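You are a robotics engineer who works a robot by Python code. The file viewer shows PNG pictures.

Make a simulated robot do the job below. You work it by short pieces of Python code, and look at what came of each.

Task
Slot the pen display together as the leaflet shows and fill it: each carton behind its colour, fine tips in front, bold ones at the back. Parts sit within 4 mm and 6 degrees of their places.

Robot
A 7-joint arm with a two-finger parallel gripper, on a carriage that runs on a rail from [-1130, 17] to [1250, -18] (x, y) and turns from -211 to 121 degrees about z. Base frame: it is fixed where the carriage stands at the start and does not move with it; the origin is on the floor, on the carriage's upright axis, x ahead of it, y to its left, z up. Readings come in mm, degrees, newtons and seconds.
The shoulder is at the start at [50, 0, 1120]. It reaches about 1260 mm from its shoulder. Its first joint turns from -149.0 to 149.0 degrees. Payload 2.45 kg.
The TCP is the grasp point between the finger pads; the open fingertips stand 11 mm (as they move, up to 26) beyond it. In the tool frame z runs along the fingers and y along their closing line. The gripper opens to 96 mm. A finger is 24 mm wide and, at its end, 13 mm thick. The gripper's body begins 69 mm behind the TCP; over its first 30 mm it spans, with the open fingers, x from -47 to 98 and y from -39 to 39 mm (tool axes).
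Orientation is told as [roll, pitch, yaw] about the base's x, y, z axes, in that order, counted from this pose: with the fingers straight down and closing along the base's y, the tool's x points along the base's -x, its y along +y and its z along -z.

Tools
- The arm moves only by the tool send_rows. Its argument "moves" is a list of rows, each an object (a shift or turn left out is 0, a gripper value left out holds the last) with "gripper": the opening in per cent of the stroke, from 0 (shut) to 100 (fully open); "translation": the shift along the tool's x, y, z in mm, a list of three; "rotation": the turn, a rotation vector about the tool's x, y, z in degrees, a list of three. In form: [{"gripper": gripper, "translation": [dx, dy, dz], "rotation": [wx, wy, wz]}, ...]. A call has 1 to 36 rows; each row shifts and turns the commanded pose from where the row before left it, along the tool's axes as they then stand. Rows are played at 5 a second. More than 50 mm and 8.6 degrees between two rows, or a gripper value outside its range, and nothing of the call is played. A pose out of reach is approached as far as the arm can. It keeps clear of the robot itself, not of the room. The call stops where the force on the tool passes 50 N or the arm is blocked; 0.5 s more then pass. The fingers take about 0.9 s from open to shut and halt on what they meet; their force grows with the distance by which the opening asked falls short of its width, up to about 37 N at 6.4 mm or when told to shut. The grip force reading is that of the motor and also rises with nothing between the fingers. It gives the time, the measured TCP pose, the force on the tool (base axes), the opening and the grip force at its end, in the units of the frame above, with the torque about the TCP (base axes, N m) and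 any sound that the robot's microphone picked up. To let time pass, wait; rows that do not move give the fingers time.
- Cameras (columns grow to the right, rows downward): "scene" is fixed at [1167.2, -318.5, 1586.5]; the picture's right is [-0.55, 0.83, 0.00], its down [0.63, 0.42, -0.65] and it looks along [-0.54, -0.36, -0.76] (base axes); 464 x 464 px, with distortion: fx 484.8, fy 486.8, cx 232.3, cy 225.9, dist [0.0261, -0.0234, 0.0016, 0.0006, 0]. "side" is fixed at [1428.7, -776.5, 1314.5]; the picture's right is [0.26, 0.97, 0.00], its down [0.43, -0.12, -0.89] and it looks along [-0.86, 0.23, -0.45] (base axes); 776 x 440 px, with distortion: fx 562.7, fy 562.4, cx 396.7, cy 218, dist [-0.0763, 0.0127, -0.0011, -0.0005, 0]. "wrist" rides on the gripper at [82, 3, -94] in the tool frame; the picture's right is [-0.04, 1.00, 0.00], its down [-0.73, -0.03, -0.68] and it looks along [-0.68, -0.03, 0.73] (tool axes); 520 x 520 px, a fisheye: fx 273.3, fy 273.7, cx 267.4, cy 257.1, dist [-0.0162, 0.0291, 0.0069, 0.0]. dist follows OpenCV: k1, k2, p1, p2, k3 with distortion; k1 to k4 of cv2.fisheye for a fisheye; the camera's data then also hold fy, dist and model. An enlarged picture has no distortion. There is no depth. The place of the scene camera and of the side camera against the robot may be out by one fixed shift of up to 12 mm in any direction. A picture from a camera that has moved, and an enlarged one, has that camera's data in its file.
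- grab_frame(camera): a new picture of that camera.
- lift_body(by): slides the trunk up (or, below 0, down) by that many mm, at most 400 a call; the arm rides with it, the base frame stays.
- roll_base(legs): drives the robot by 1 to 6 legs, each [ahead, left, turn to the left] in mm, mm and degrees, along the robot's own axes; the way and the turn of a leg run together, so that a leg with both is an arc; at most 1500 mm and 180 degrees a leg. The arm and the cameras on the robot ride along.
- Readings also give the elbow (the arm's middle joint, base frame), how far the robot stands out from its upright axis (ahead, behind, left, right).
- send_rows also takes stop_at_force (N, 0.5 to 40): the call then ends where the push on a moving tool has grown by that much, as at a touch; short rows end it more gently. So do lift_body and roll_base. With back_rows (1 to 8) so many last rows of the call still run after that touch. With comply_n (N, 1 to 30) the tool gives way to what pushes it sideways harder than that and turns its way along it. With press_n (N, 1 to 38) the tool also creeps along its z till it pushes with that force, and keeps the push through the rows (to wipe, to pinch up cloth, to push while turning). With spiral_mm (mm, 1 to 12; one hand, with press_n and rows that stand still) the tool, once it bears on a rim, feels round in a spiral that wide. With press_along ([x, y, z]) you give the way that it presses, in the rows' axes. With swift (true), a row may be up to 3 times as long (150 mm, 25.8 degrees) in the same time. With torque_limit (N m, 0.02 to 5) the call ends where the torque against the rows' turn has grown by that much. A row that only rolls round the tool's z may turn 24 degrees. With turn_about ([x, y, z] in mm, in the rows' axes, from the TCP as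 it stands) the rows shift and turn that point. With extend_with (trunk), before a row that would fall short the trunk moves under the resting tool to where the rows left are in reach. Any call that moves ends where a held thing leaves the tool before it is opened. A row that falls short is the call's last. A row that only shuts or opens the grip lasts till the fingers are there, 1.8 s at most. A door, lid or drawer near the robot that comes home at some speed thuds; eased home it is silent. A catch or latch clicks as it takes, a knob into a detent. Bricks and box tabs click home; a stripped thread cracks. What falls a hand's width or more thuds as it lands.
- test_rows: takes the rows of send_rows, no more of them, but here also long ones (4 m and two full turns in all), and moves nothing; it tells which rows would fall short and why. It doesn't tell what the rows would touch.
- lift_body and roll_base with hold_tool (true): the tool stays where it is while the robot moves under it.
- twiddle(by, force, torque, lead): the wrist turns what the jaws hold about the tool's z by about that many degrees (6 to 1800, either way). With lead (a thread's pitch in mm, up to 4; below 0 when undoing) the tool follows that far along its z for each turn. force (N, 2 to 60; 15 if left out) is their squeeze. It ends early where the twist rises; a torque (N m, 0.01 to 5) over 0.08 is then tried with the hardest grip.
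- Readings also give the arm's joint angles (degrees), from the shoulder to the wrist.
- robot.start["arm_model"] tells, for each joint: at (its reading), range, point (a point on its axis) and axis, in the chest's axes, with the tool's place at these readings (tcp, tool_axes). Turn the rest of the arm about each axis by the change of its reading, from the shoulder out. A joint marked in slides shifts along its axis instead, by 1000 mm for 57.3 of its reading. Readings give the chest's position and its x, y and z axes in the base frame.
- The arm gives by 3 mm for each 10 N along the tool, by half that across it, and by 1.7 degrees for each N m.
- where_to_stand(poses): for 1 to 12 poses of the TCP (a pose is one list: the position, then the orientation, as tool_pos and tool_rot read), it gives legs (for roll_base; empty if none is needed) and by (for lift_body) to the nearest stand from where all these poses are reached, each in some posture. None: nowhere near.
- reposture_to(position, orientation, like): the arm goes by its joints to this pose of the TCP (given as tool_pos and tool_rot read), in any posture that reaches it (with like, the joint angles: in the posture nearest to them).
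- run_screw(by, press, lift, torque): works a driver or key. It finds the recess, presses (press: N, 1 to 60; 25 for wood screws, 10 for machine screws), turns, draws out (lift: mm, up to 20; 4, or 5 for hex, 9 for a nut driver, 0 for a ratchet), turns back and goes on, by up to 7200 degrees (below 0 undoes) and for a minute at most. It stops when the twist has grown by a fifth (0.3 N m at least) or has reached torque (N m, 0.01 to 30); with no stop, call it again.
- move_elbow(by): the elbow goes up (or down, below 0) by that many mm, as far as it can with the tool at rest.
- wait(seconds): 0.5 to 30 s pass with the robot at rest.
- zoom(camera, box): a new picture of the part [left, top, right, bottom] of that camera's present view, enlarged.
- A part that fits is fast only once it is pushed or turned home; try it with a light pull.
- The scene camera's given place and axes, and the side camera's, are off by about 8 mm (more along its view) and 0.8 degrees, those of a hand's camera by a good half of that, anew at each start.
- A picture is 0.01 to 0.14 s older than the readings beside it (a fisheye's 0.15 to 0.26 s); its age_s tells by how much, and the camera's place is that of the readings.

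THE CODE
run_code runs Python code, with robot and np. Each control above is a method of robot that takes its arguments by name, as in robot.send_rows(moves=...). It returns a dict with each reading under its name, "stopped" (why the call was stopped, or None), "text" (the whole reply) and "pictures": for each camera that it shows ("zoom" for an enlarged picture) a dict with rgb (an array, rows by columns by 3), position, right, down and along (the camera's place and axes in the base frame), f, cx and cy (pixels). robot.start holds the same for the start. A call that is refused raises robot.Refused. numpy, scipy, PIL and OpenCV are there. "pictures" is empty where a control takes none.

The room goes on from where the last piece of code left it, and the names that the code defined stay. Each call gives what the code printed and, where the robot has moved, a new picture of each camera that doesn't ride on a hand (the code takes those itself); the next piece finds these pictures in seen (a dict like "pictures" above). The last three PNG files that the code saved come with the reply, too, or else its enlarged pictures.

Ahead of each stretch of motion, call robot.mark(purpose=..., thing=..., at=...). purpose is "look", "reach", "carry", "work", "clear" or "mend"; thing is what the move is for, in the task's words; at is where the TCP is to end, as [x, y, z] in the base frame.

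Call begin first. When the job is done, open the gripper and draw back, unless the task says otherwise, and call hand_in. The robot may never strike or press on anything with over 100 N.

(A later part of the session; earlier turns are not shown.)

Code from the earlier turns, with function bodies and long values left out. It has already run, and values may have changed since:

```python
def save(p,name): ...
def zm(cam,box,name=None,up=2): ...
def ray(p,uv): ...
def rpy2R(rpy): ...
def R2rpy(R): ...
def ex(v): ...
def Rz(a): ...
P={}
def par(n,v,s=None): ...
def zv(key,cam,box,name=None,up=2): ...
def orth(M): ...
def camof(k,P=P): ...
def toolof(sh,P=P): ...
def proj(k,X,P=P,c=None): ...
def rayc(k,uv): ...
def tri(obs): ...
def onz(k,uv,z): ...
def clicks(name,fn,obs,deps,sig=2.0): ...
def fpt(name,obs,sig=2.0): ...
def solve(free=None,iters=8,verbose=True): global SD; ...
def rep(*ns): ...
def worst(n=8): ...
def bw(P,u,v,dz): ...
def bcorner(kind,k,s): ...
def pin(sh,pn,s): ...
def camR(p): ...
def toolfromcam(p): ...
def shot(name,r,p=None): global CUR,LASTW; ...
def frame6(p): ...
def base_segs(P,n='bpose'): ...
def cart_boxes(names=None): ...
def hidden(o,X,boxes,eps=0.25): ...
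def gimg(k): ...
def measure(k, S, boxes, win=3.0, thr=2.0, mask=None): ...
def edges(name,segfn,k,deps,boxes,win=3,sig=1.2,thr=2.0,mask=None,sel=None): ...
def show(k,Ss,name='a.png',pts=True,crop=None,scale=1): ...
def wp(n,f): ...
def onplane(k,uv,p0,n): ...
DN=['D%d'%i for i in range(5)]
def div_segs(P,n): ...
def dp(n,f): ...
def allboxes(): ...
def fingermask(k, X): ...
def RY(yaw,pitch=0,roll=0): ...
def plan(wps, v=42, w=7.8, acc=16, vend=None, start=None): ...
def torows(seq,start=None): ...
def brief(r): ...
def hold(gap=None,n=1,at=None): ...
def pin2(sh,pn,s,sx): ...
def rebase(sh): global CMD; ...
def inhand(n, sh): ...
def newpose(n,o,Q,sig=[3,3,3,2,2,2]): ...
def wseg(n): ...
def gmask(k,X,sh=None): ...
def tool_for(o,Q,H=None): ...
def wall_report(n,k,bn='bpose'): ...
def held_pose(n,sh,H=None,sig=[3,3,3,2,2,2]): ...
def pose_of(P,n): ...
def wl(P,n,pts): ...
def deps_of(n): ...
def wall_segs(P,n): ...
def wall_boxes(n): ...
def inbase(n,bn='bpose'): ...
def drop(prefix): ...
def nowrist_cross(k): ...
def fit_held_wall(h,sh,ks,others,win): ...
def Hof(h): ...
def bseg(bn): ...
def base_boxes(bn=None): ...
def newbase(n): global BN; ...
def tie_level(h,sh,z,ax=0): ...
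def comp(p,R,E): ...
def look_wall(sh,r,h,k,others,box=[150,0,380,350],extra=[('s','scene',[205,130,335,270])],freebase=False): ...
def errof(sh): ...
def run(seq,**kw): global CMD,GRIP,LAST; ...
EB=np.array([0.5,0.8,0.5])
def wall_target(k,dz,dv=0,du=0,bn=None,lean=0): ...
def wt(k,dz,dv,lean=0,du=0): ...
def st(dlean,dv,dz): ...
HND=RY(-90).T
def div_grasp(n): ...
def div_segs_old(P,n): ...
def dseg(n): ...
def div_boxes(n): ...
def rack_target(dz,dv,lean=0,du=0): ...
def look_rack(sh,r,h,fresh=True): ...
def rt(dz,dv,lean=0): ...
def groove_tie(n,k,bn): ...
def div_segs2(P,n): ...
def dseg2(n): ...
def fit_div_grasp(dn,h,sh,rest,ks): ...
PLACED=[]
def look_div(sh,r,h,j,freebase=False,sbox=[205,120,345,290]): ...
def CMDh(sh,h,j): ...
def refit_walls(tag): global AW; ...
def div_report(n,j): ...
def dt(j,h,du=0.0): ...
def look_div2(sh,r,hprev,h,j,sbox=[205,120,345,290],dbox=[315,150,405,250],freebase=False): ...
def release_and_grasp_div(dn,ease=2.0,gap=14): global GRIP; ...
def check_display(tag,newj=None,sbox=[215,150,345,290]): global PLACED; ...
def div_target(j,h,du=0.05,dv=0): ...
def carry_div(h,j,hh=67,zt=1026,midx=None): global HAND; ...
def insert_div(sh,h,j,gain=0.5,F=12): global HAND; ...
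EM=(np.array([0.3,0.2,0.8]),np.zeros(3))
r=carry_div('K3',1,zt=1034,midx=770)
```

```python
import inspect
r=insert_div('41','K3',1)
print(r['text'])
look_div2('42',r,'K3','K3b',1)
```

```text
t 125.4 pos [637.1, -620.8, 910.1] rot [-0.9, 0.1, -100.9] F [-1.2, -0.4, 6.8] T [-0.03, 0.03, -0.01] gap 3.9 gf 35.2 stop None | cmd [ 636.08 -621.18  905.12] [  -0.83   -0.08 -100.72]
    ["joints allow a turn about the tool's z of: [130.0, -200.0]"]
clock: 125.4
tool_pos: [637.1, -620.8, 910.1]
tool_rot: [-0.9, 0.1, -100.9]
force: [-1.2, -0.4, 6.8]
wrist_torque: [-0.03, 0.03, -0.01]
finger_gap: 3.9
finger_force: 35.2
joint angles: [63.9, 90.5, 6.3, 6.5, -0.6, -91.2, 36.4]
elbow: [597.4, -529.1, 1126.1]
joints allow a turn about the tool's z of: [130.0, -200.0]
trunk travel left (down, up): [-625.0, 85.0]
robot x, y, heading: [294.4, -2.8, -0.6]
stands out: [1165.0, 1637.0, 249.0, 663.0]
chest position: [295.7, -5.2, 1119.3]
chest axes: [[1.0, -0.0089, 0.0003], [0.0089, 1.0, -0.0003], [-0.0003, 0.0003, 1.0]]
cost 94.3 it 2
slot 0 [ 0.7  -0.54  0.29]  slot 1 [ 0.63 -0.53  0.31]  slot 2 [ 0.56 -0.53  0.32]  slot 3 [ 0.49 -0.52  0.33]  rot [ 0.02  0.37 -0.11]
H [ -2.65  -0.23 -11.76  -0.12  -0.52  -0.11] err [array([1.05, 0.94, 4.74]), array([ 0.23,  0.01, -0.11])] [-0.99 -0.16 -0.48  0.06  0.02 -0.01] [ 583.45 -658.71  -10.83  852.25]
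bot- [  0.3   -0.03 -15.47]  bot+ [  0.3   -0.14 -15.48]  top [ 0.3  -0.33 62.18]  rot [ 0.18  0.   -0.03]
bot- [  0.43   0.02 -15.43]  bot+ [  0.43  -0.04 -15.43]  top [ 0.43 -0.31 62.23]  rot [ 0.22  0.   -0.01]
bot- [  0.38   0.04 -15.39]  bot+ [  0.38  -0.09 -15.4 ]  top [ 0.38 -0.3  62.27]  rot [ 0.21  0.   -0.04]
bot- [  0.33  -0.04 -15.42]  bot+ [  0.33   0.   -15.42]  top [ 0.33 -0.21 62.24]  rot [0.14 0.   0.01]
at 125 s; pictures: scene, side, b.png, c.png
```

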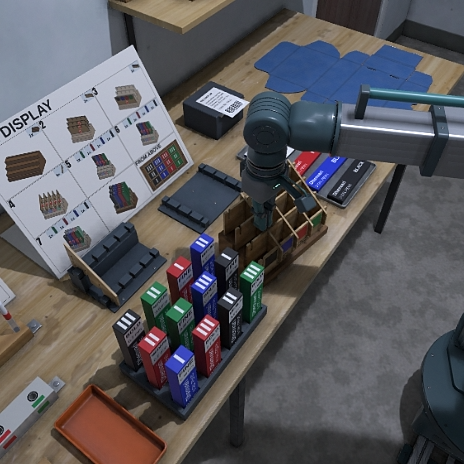

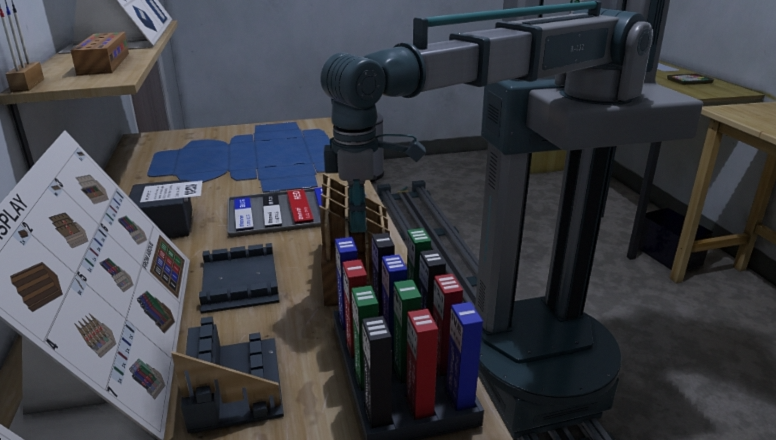

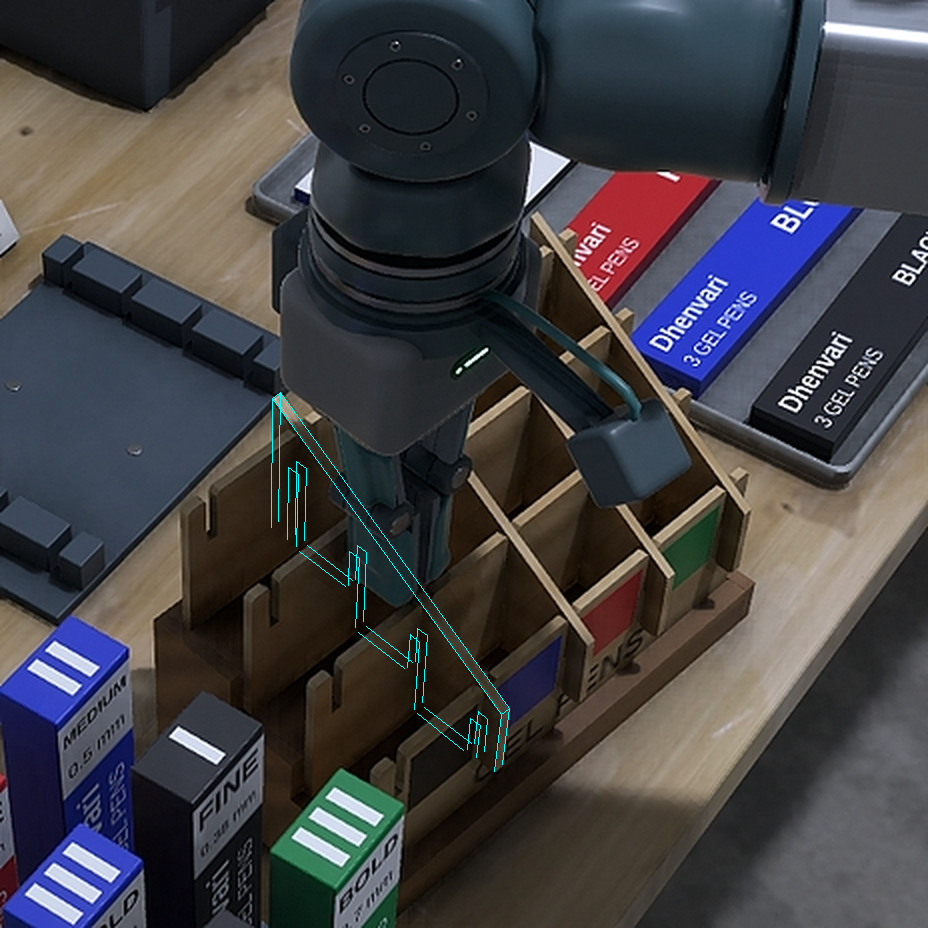

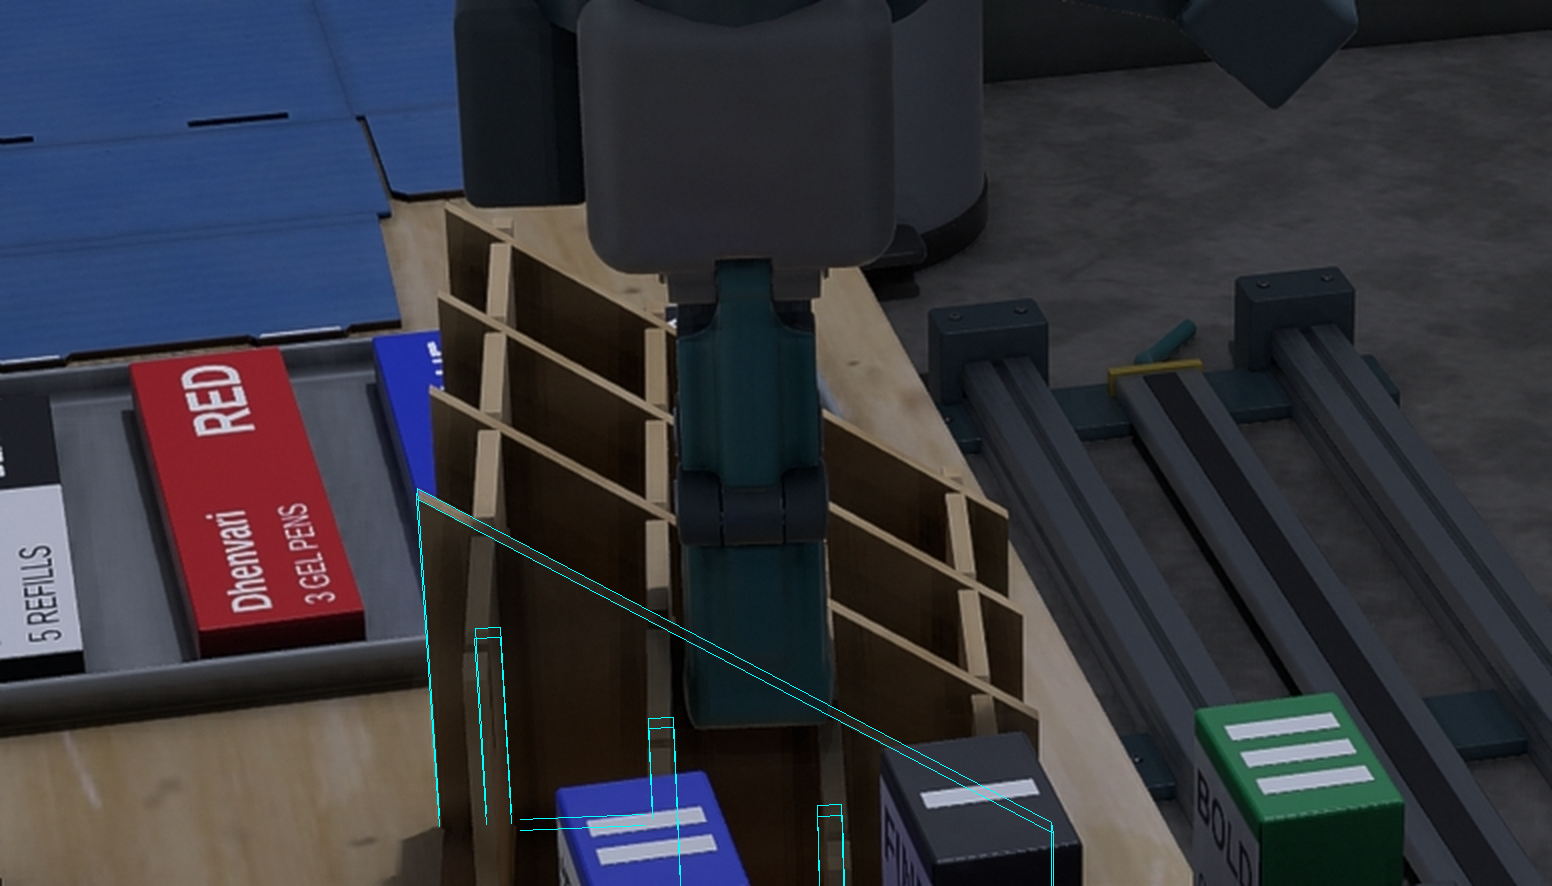

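```python
r=release_and_grasp_div('D4',ease=2.0)
shot('43',r);zv('w43a','wrist',[170,60,400,360]);zv('d43','side',[165,260,300,400]); fit_div_grasp('D4','K4','43',[],['w43a','d43']); check_display('43',1)
```

```text
t 126.1 pos [636.9, -620.6, 908.9] rot [-0.9, 0.1, -100.9] F [-1.4, -0.2, 0.5] T [0.04, 0.02, 0.02] gap 14.2 gf 0.1 stop None | cmd [ 636.08 -621.18  907.12] [  -0.83   -0.08 -100.72]
    ["joints allow a turn about the tool's z of: [130.0, -200.0]"]
15
t 130.4 pos [889.9, -829.8, 878.4] rot [0.0, -0.1, -90.9] F [-1.6, -0.7, 0.5] T [0.01, 0.07, -0.02] gap 3.8 gf 34.3 stop None | cmd [ 887.24 -830.78  873.84] [  0.     0.   -90.88]
    ['mean force: [-0.62, -0.08, -0.22]', "joints allow a turn about the tool's z of: [130.0, -200.0]"]
cost 31.8 it 2
H [-2.15  0.19 -9.59  0.1   0.2   0.31] tcp in divider frame [-0.15  2.14 -9.6 ] err (array([ 1.94299084, -0.32186009,  4.3090736 ]), array([-0.06209901, -0.03489453, -0.11004316])) [-0.97  0.84 -0.04  0.    0.01 -0.  ]
cost 92.0 it 2
[ 583.87 -658.75  -10.82  852.25]
slot 0 [ 0.33 -0.22 -1.56]  slot 1 [ 0.34 -0.1  -1.37]  slot 2 [ 0.36  0.02 -1.18]  slot 3 [ 0.38  0.15 -0.99]  rot [ 0.36 -0.25  0.13]
slot 0 [-0.27 -0.16  0.11]  slot 1 [-0.25 -0.16  0.11]  slot 2 [-0.24 -0.16  0.1 ]  slot 3 [-0.22 -0.16  0.1 ]  rot [-0.    0.05 -0.06]
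slot 0 [ 0.   -0.12  0.15]  slot 1 [-0.08 -0.13  0.13]  slot 2 [-0.17 -0.14  0.11]  slot 3 [-0.25 -0.15  0.1 ]  rot [-0.03  0.22  0.01]
slot 0 [ 0.24 -0.62  0.18]  slot 1 [ 0.2  -0.61  0.2 ]  slot 2 [ 0.15 -0.6   0.21]  slot 3 [ 0.1  -0.59  0.22]  rot [0.02 0.07 0.04]
bot- [  0.02   0.06 -15.55]  bot+ [  0.02  -0.17 -15.57]  top [ 0.02 -0.3  62.1 ]  rot [ 0.18  0.   -0.07]
bot- [  0.19  -0.04 -15.36]  bot+ [  0.19  -0.05 -15.37]  top [ 0.19 -0.15 62.3 ]  rot [ 0.08  0.   -0.  ]
bot- [  0.12   0.07 -15.37]  bot+ [  0.12   0.06 -15.37]  top [ 0.12 -0.12 62.3 ]  rot [ 0.14  0.   -0.01]
bot- [  0.1    0.02 -15.39]  bot+ [  0.1    0.01 -15.4 ]  top [ 0.1  -0.15 62.27]  rot [ 0.12  0.   -0.  ]
at 130 s; pictures: scene, side, a.png, b.png, c.png
```

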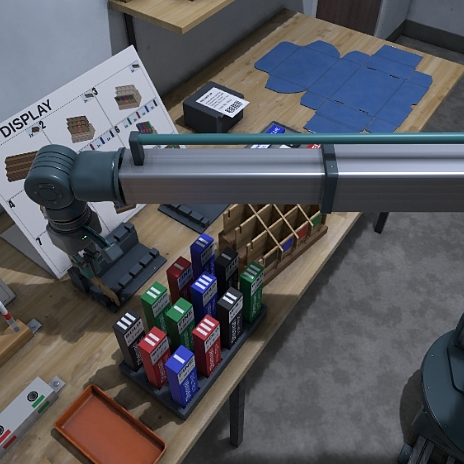

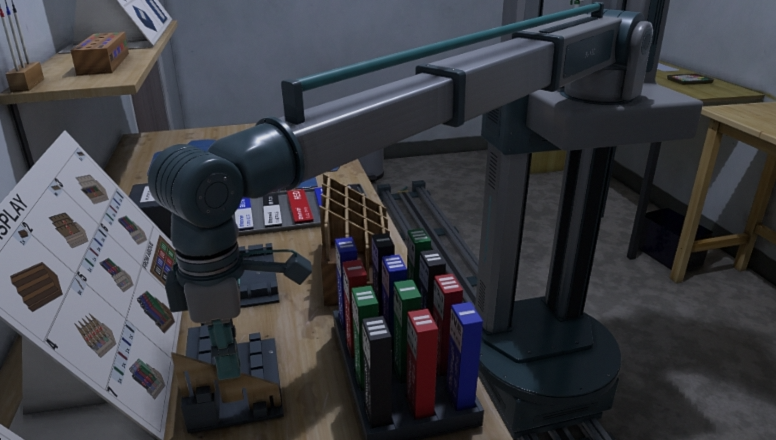

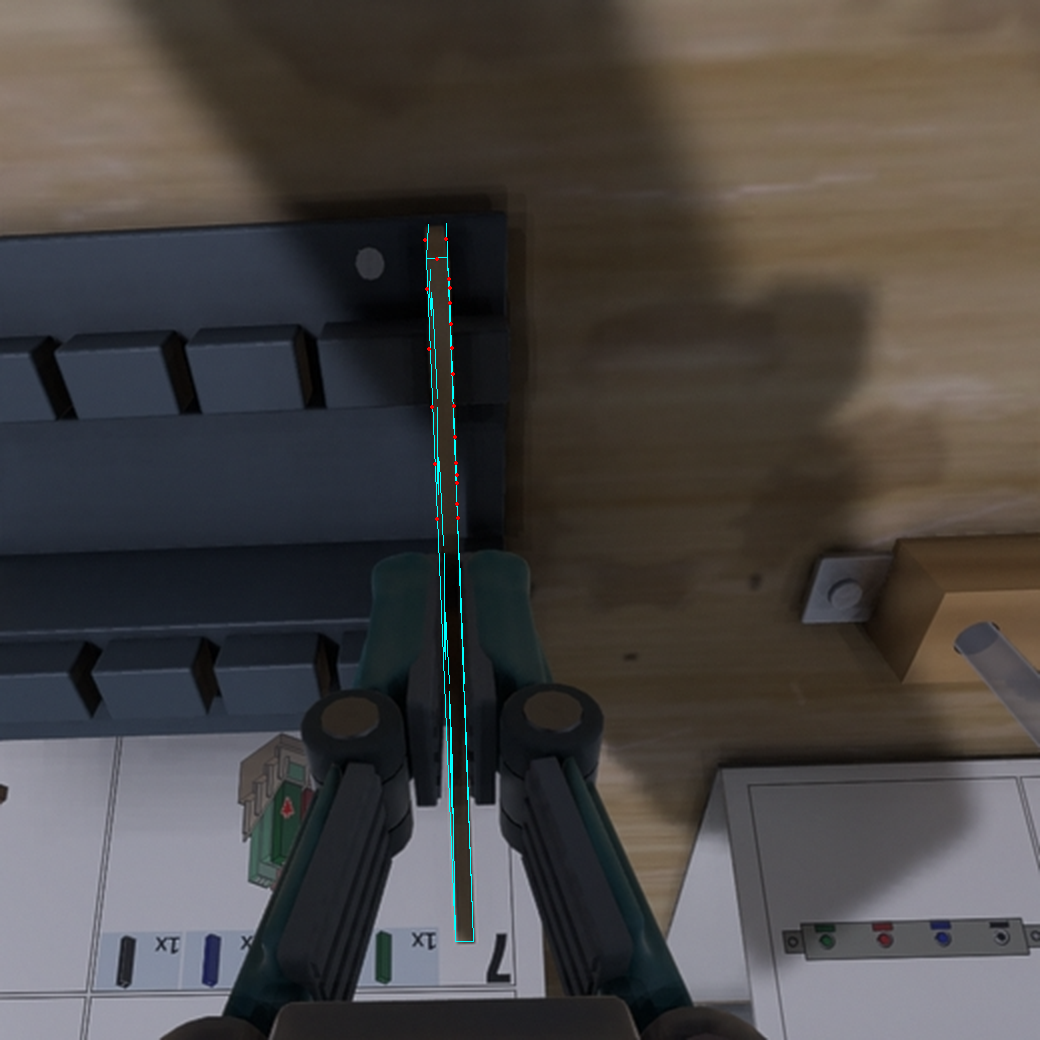

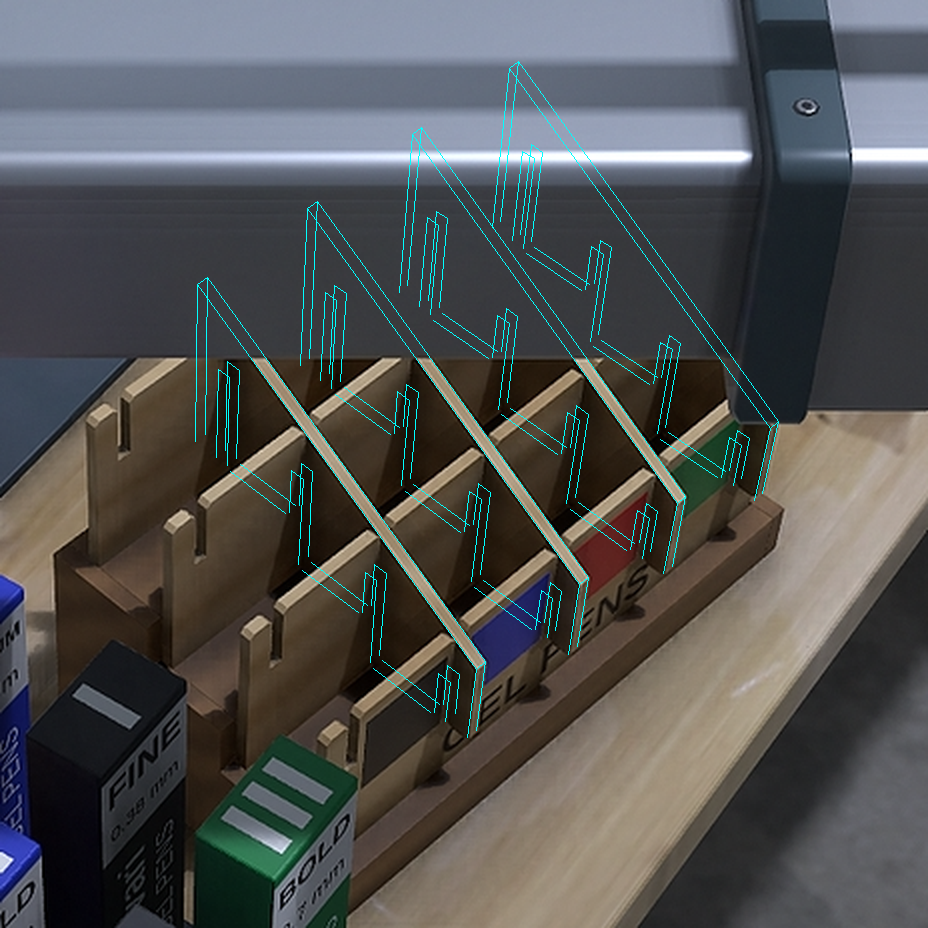

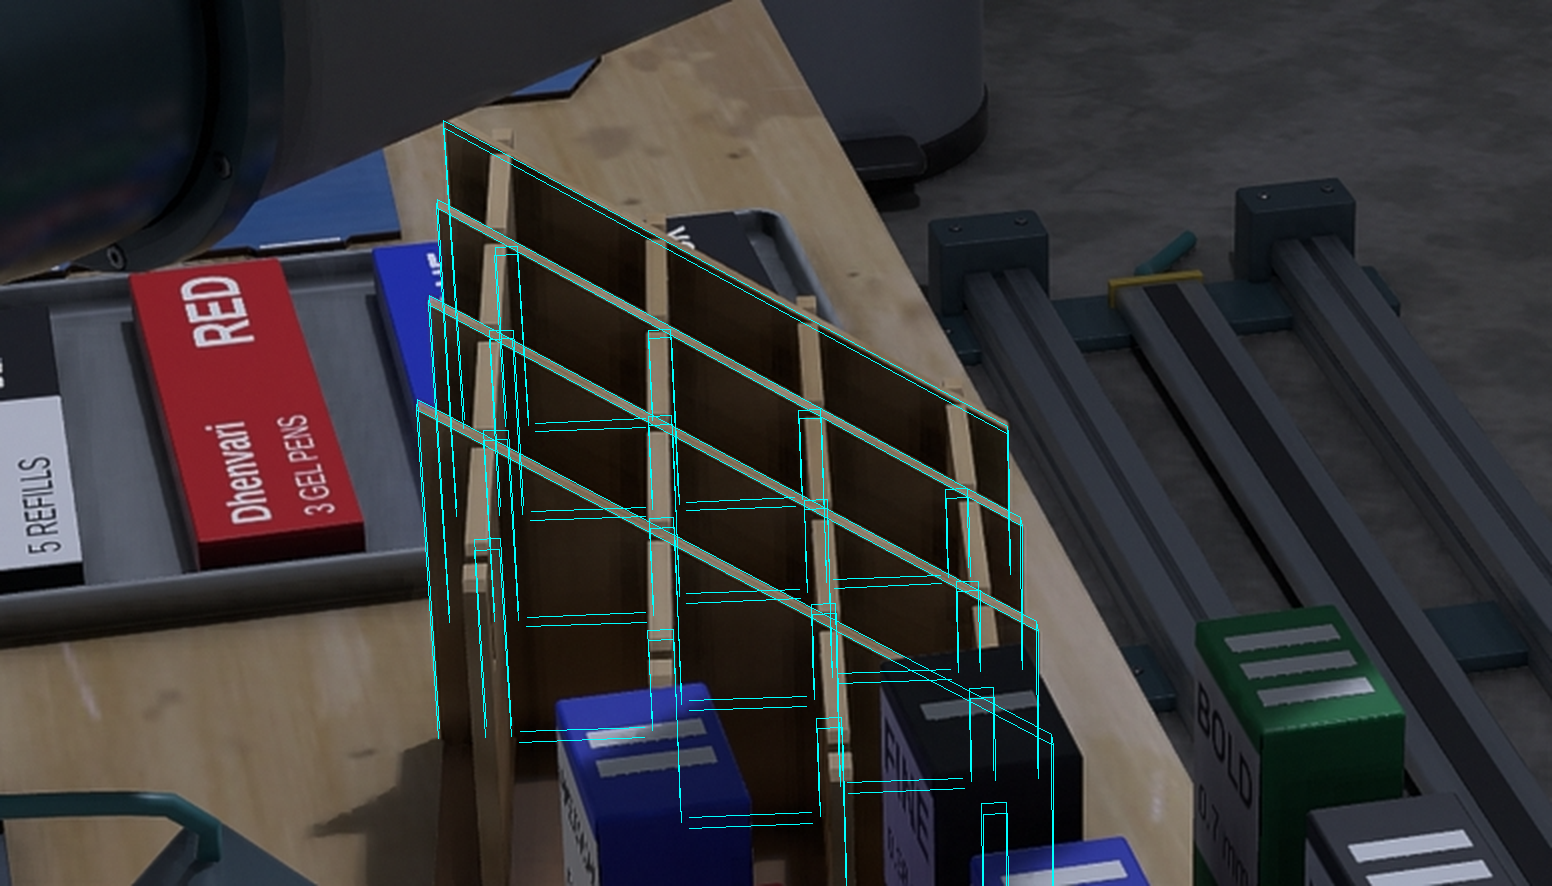

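```python
r=carry_div('K4',2,zt=1036,midx=770)
look_div('44',r,'K4',2)
```

```text
14 clearance 12.5
t 133.7 pos [681.9, -627.7, 981.5] rot [0.3, -0.1, -100.7] F [-0.4, -0.7, 0.3] T [0.0, 0.03, 0.01] gap 3.8 gf 34.4 stop None | cmd [ 679.8  -628.58  977.91] [   0.1    -0.1  -100.97]
    ["joints allow a turn about the tool's z of: [130.0, -210.0]"]
cost 140.5 it 2
back-bot [ 0.48  0.51 68.35]  front-bot [ 0.23  0.62 68.61]  top [ 0.37  0.4  68.48]  rot [0.16 0.01 0.15]
H [-2.17  0.18 -9.51  0.07  0.17  0.2 ] err [array([0.76, 0.48, 2.37]), array([ 0.18, -0.1 ,  0.1 ])] [-0.93  0.48  1.06  0.05  0.05 -0.09] [ 583.87 -658.75  -10.82  852.25]
at 134 s; pictures: scene, side, a.png, b.png, c.png
```

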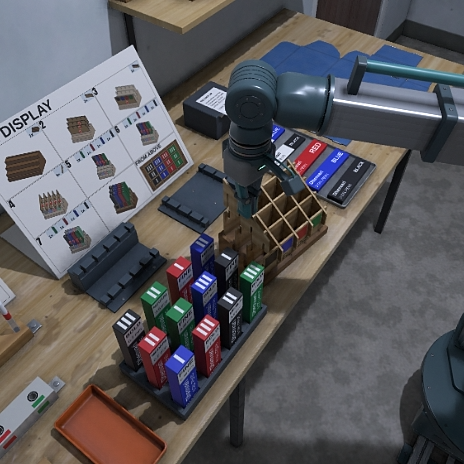

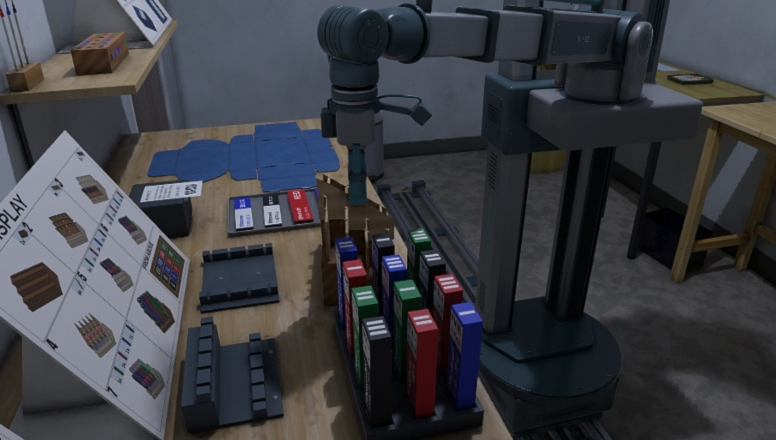

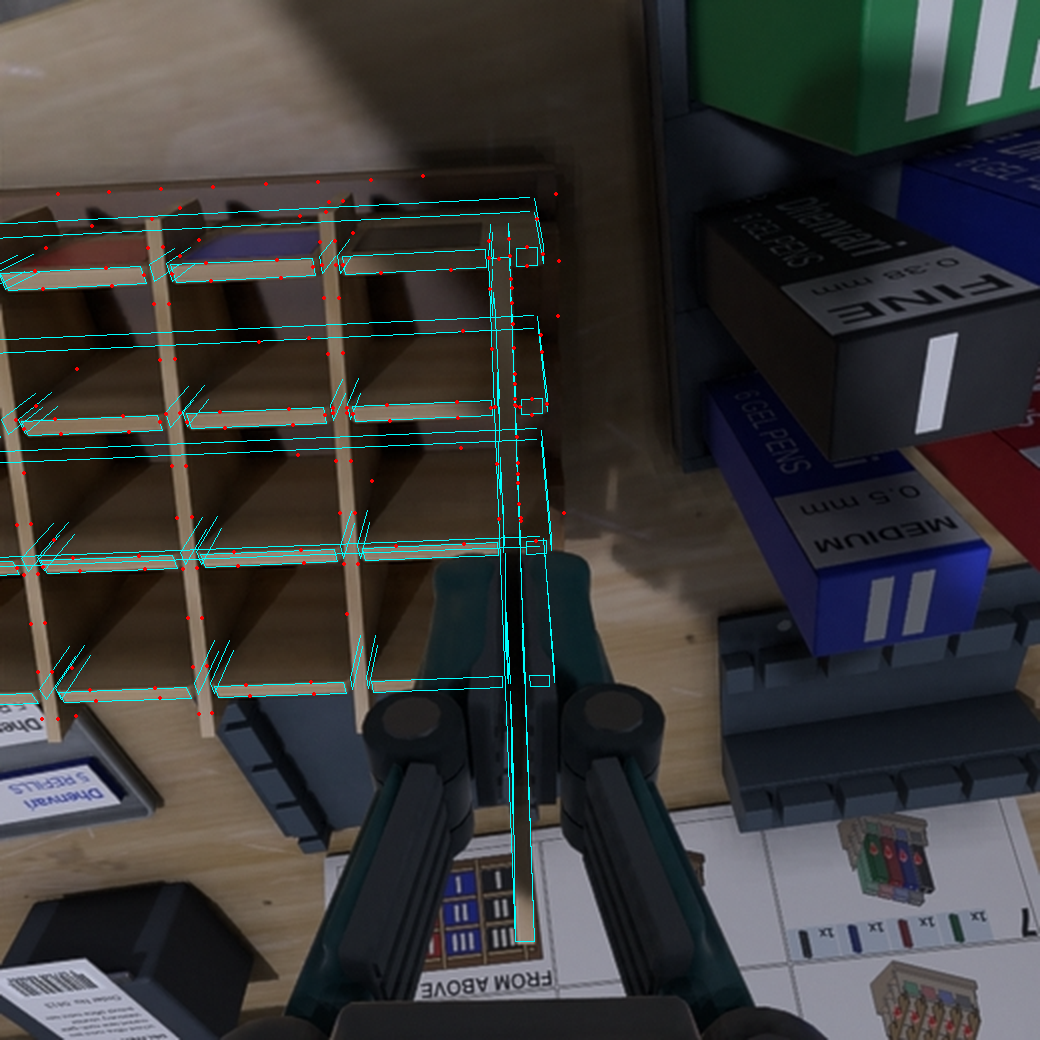

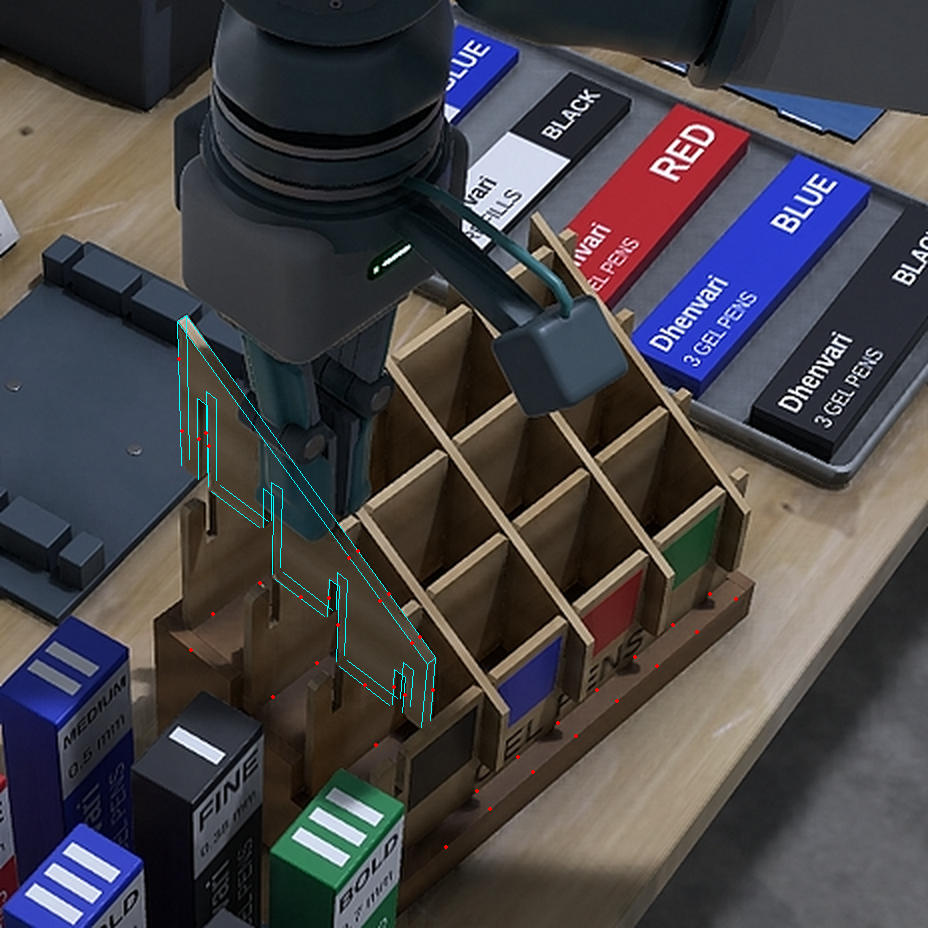

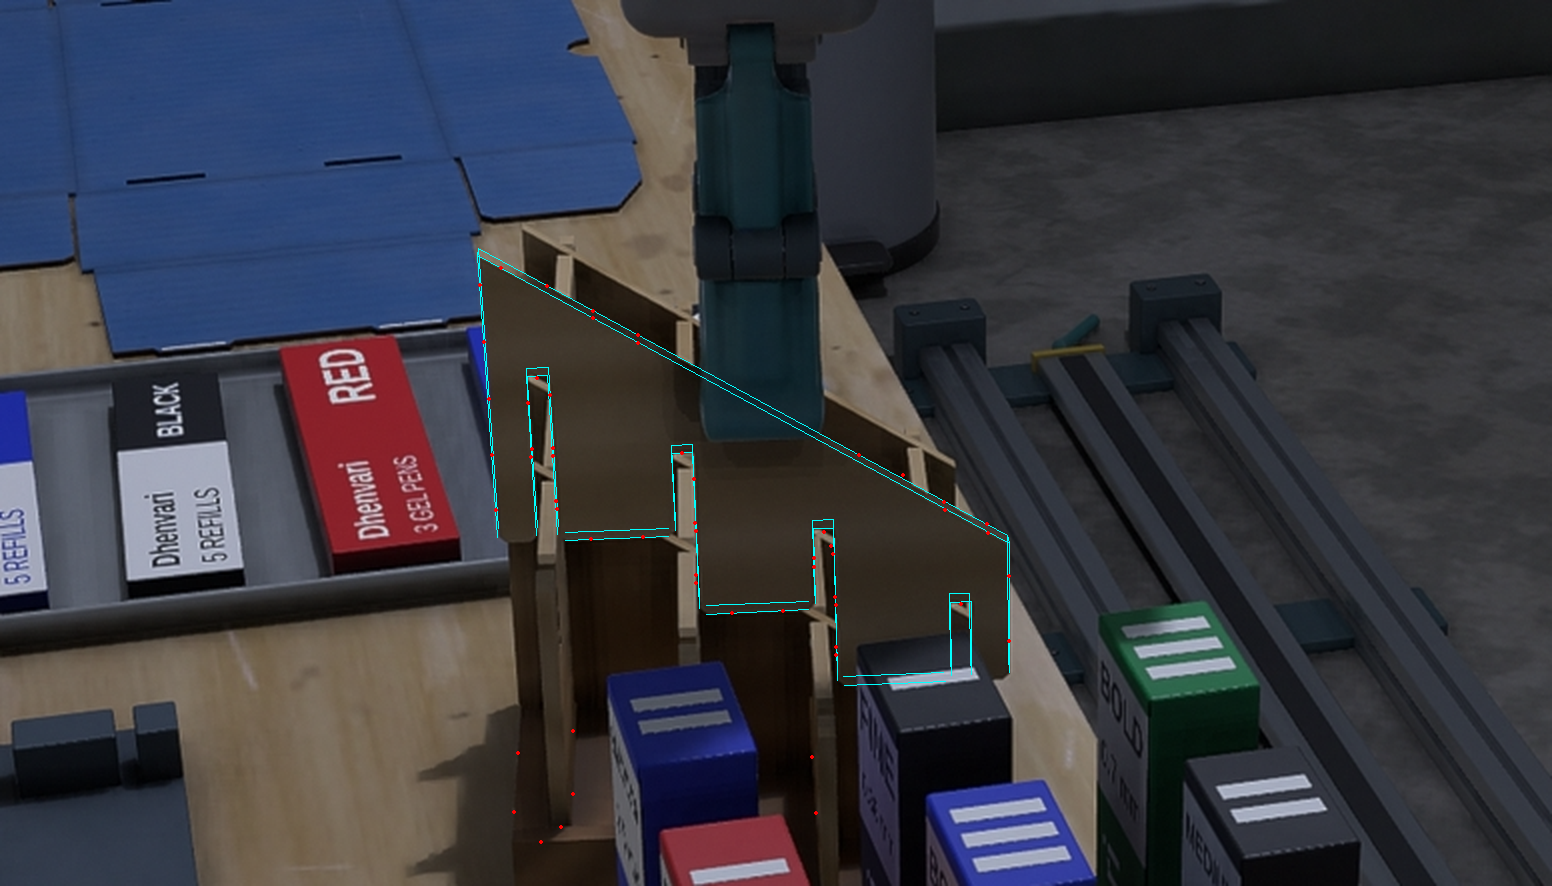

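```python
r=insert_div('44','K4',2)
look_div2('45',r,'K4','K4b',2)
```

```text
t 137.1 pos [678.4, -627.4, 912.2] rot [0.3, -0.2, -100.7] F [1.3, -1.1, 8.0] T [0.0, -0.01, 0.02] gap 3.8 gf 34.4 stop None | cmd [ 679.61 -628.71  907.21] [   0.14   -0.17 -101.07]
    ["joints allow a turn about the tool's z of: [130.0, -210.0]"]
cost 79.4 it 2
slot 0 [-0.86  0.36  0.28]  slot 1 [-0.83  0.31  0.2 ]  slot 2 [-0.8   0.26  0.12]  slot 3 [-0.76  0.21  0.05]  rot [-0.15 -0.34  0.17]
H [-2.71  0.17 -9.42 -0.09  0.05  0.13] err [array([-0.44,  1.52,  4.83]), array([ 0.06, -0.26,  0.28])] [ 0.15 -0.65  0.55  0.02  0.01  0.01] [ 583.87 -658.75  -10.82  852.25]
bot- [ -0.05  -0.19 -15.39]  bot+ [ -0.05   0.13 -15.39]  top [-0.05  0.92 62.27]  rot [-0.7   0.    0.09]
bot- [ -0.36  -0.05 -15.49]  bot+ [ -0.36   0.03 -15.49]  top [-0.36  0.52 62.17]  rot [-0.39 -0.    0.02]
bot- [ -0.71   0.05 -15.35]  bot+ [ -0.71  -0.08 -15.34]  top [-0.71  0.58 62.32]  rot [-0.44 -0.   -0.04]
bot- [ -0.66  -0.15 -15.46]  bot+ [ -0.66   0.13 -15.46]  top [-0.66  0.35 62.2 ]  rot [-0.27 -0.    0.08]
at 137 s; pictures: scene, side, b.png, c.png
```

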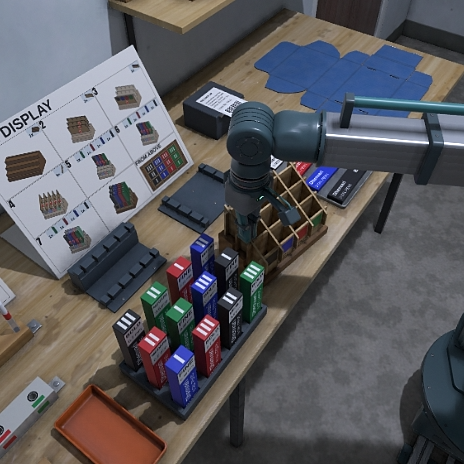

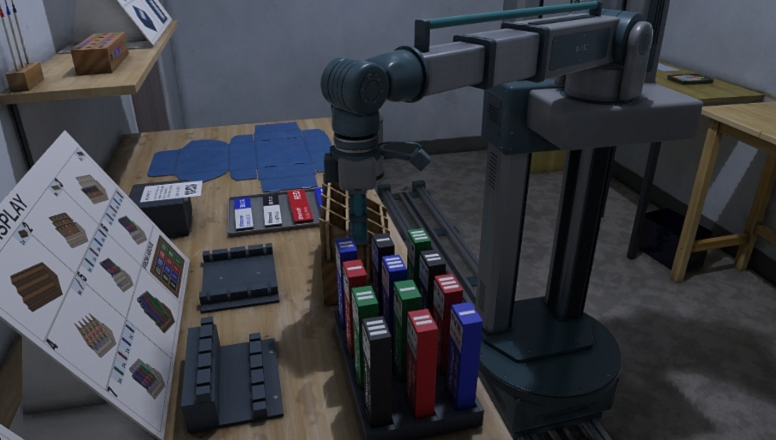

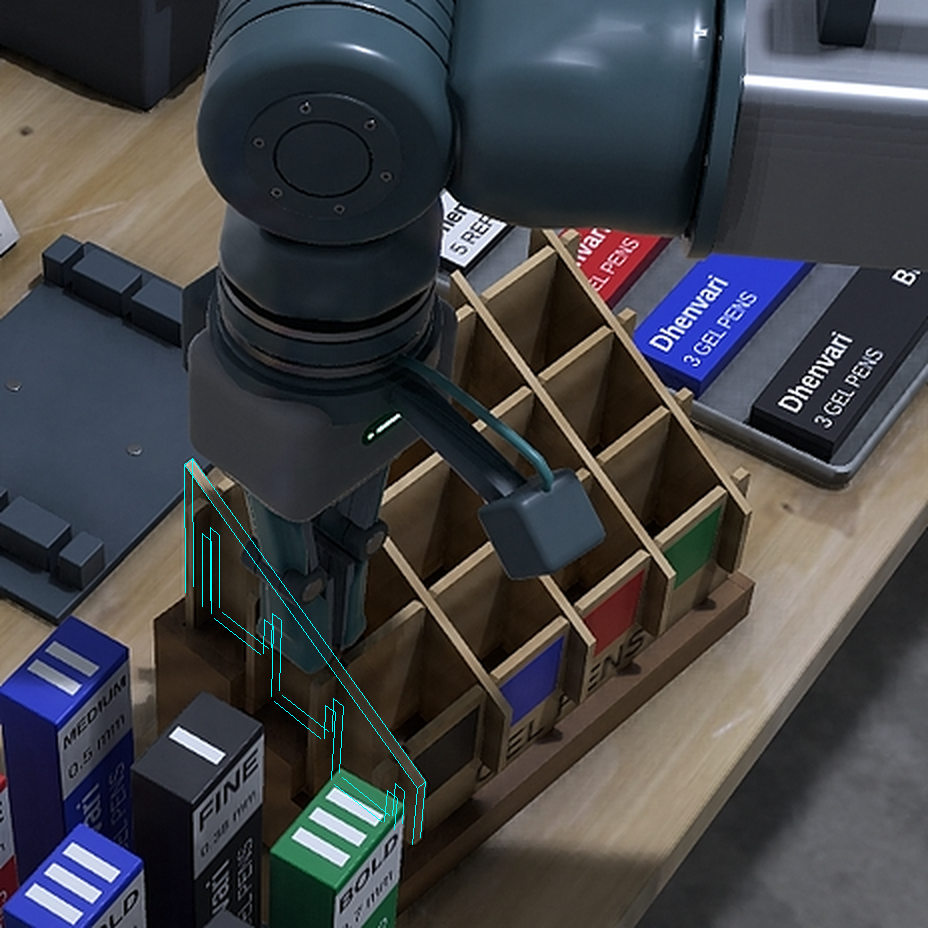

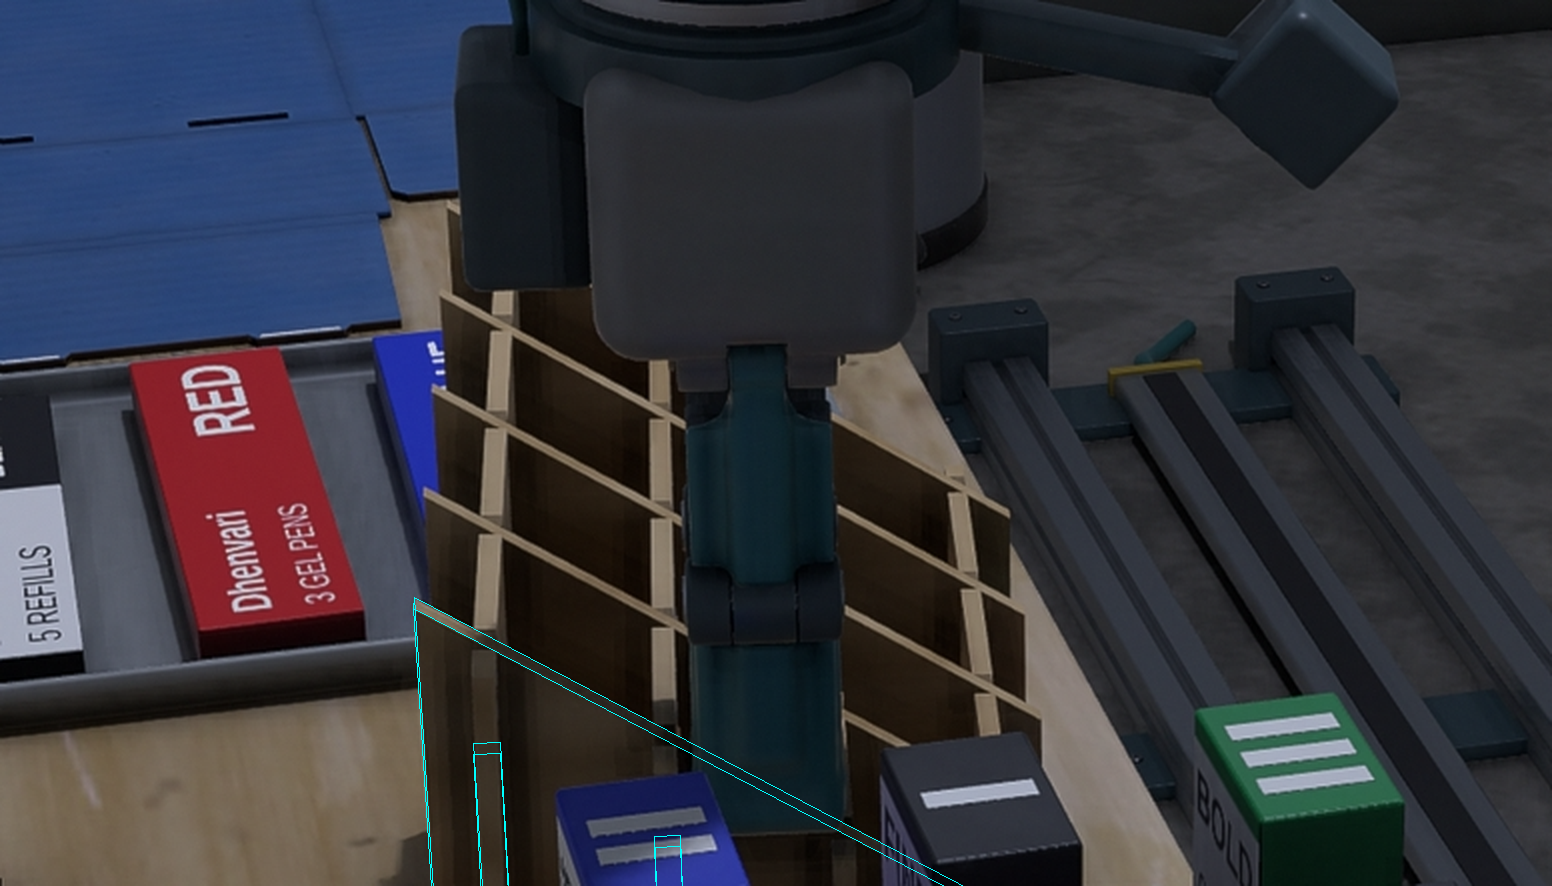

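```python
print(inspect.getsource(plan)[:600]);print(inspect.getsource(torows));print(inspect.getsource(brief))
zv('s45c','scene',[100,225,290,425],'a.png');zv('d45c','side',[320,215,500,440],'b.png');zv('w45c','wrist',[300,0,520,260],'c.png')
print(EM,EB,HND,P['wdim'],P['ddim'],P['bdim'],P['wrist'],P['scene'],P['side'])
```

```text
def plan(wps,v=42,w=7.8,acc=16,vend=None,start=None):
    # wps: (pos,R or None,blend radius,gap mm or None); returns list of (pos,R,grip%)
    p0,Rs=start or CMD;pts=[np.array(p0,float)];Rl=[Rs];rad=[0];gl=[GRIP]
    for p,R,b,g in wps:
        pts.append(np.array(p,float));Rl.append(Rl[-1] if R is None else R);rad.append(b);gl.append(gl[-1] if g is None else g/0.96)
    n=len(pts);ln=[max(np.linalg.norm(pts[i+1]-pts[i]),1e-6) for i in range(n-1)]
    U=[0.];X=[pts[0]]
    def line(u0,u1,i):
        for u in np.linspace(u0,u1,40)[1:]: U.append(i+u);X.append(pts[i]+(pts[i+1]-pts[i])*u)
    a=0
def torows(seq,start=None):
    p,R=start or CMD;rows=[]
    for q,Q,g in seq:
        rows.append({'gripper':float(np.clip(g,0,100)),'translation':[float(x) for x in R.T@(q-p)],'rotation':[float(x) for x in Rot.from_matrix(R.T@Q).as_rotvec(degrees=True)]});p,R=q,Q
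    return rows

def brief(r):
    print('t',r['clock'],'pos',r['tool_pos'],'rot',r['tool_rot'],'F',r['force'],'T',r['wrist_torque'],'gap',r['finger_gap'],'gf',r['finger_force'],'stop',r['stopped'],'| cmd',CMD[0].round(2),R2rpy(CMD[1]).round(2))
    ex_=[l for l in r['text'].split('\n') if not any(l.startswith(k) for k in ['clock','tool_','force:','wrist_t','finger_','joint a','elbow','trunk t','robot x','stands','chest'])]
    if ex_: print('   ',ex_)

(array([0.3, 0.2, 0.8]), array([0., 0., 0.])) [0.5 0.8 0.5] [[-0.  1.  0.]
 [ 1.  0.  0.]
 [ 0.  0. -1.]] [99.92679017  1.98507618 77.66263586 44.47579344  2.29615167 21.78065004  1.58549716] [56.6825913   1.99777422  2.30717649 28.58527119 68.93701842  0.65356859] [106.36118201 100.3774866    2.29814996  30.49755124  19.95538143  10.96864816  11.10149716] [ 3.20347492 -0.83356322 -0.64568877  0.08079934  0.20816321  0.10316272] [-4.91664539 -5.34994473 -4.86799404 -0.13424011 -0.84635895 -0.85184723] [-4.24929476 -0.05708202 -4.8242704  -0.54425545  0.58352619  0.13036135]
at 137 s; pictures: a.png, b.png, c.png
```

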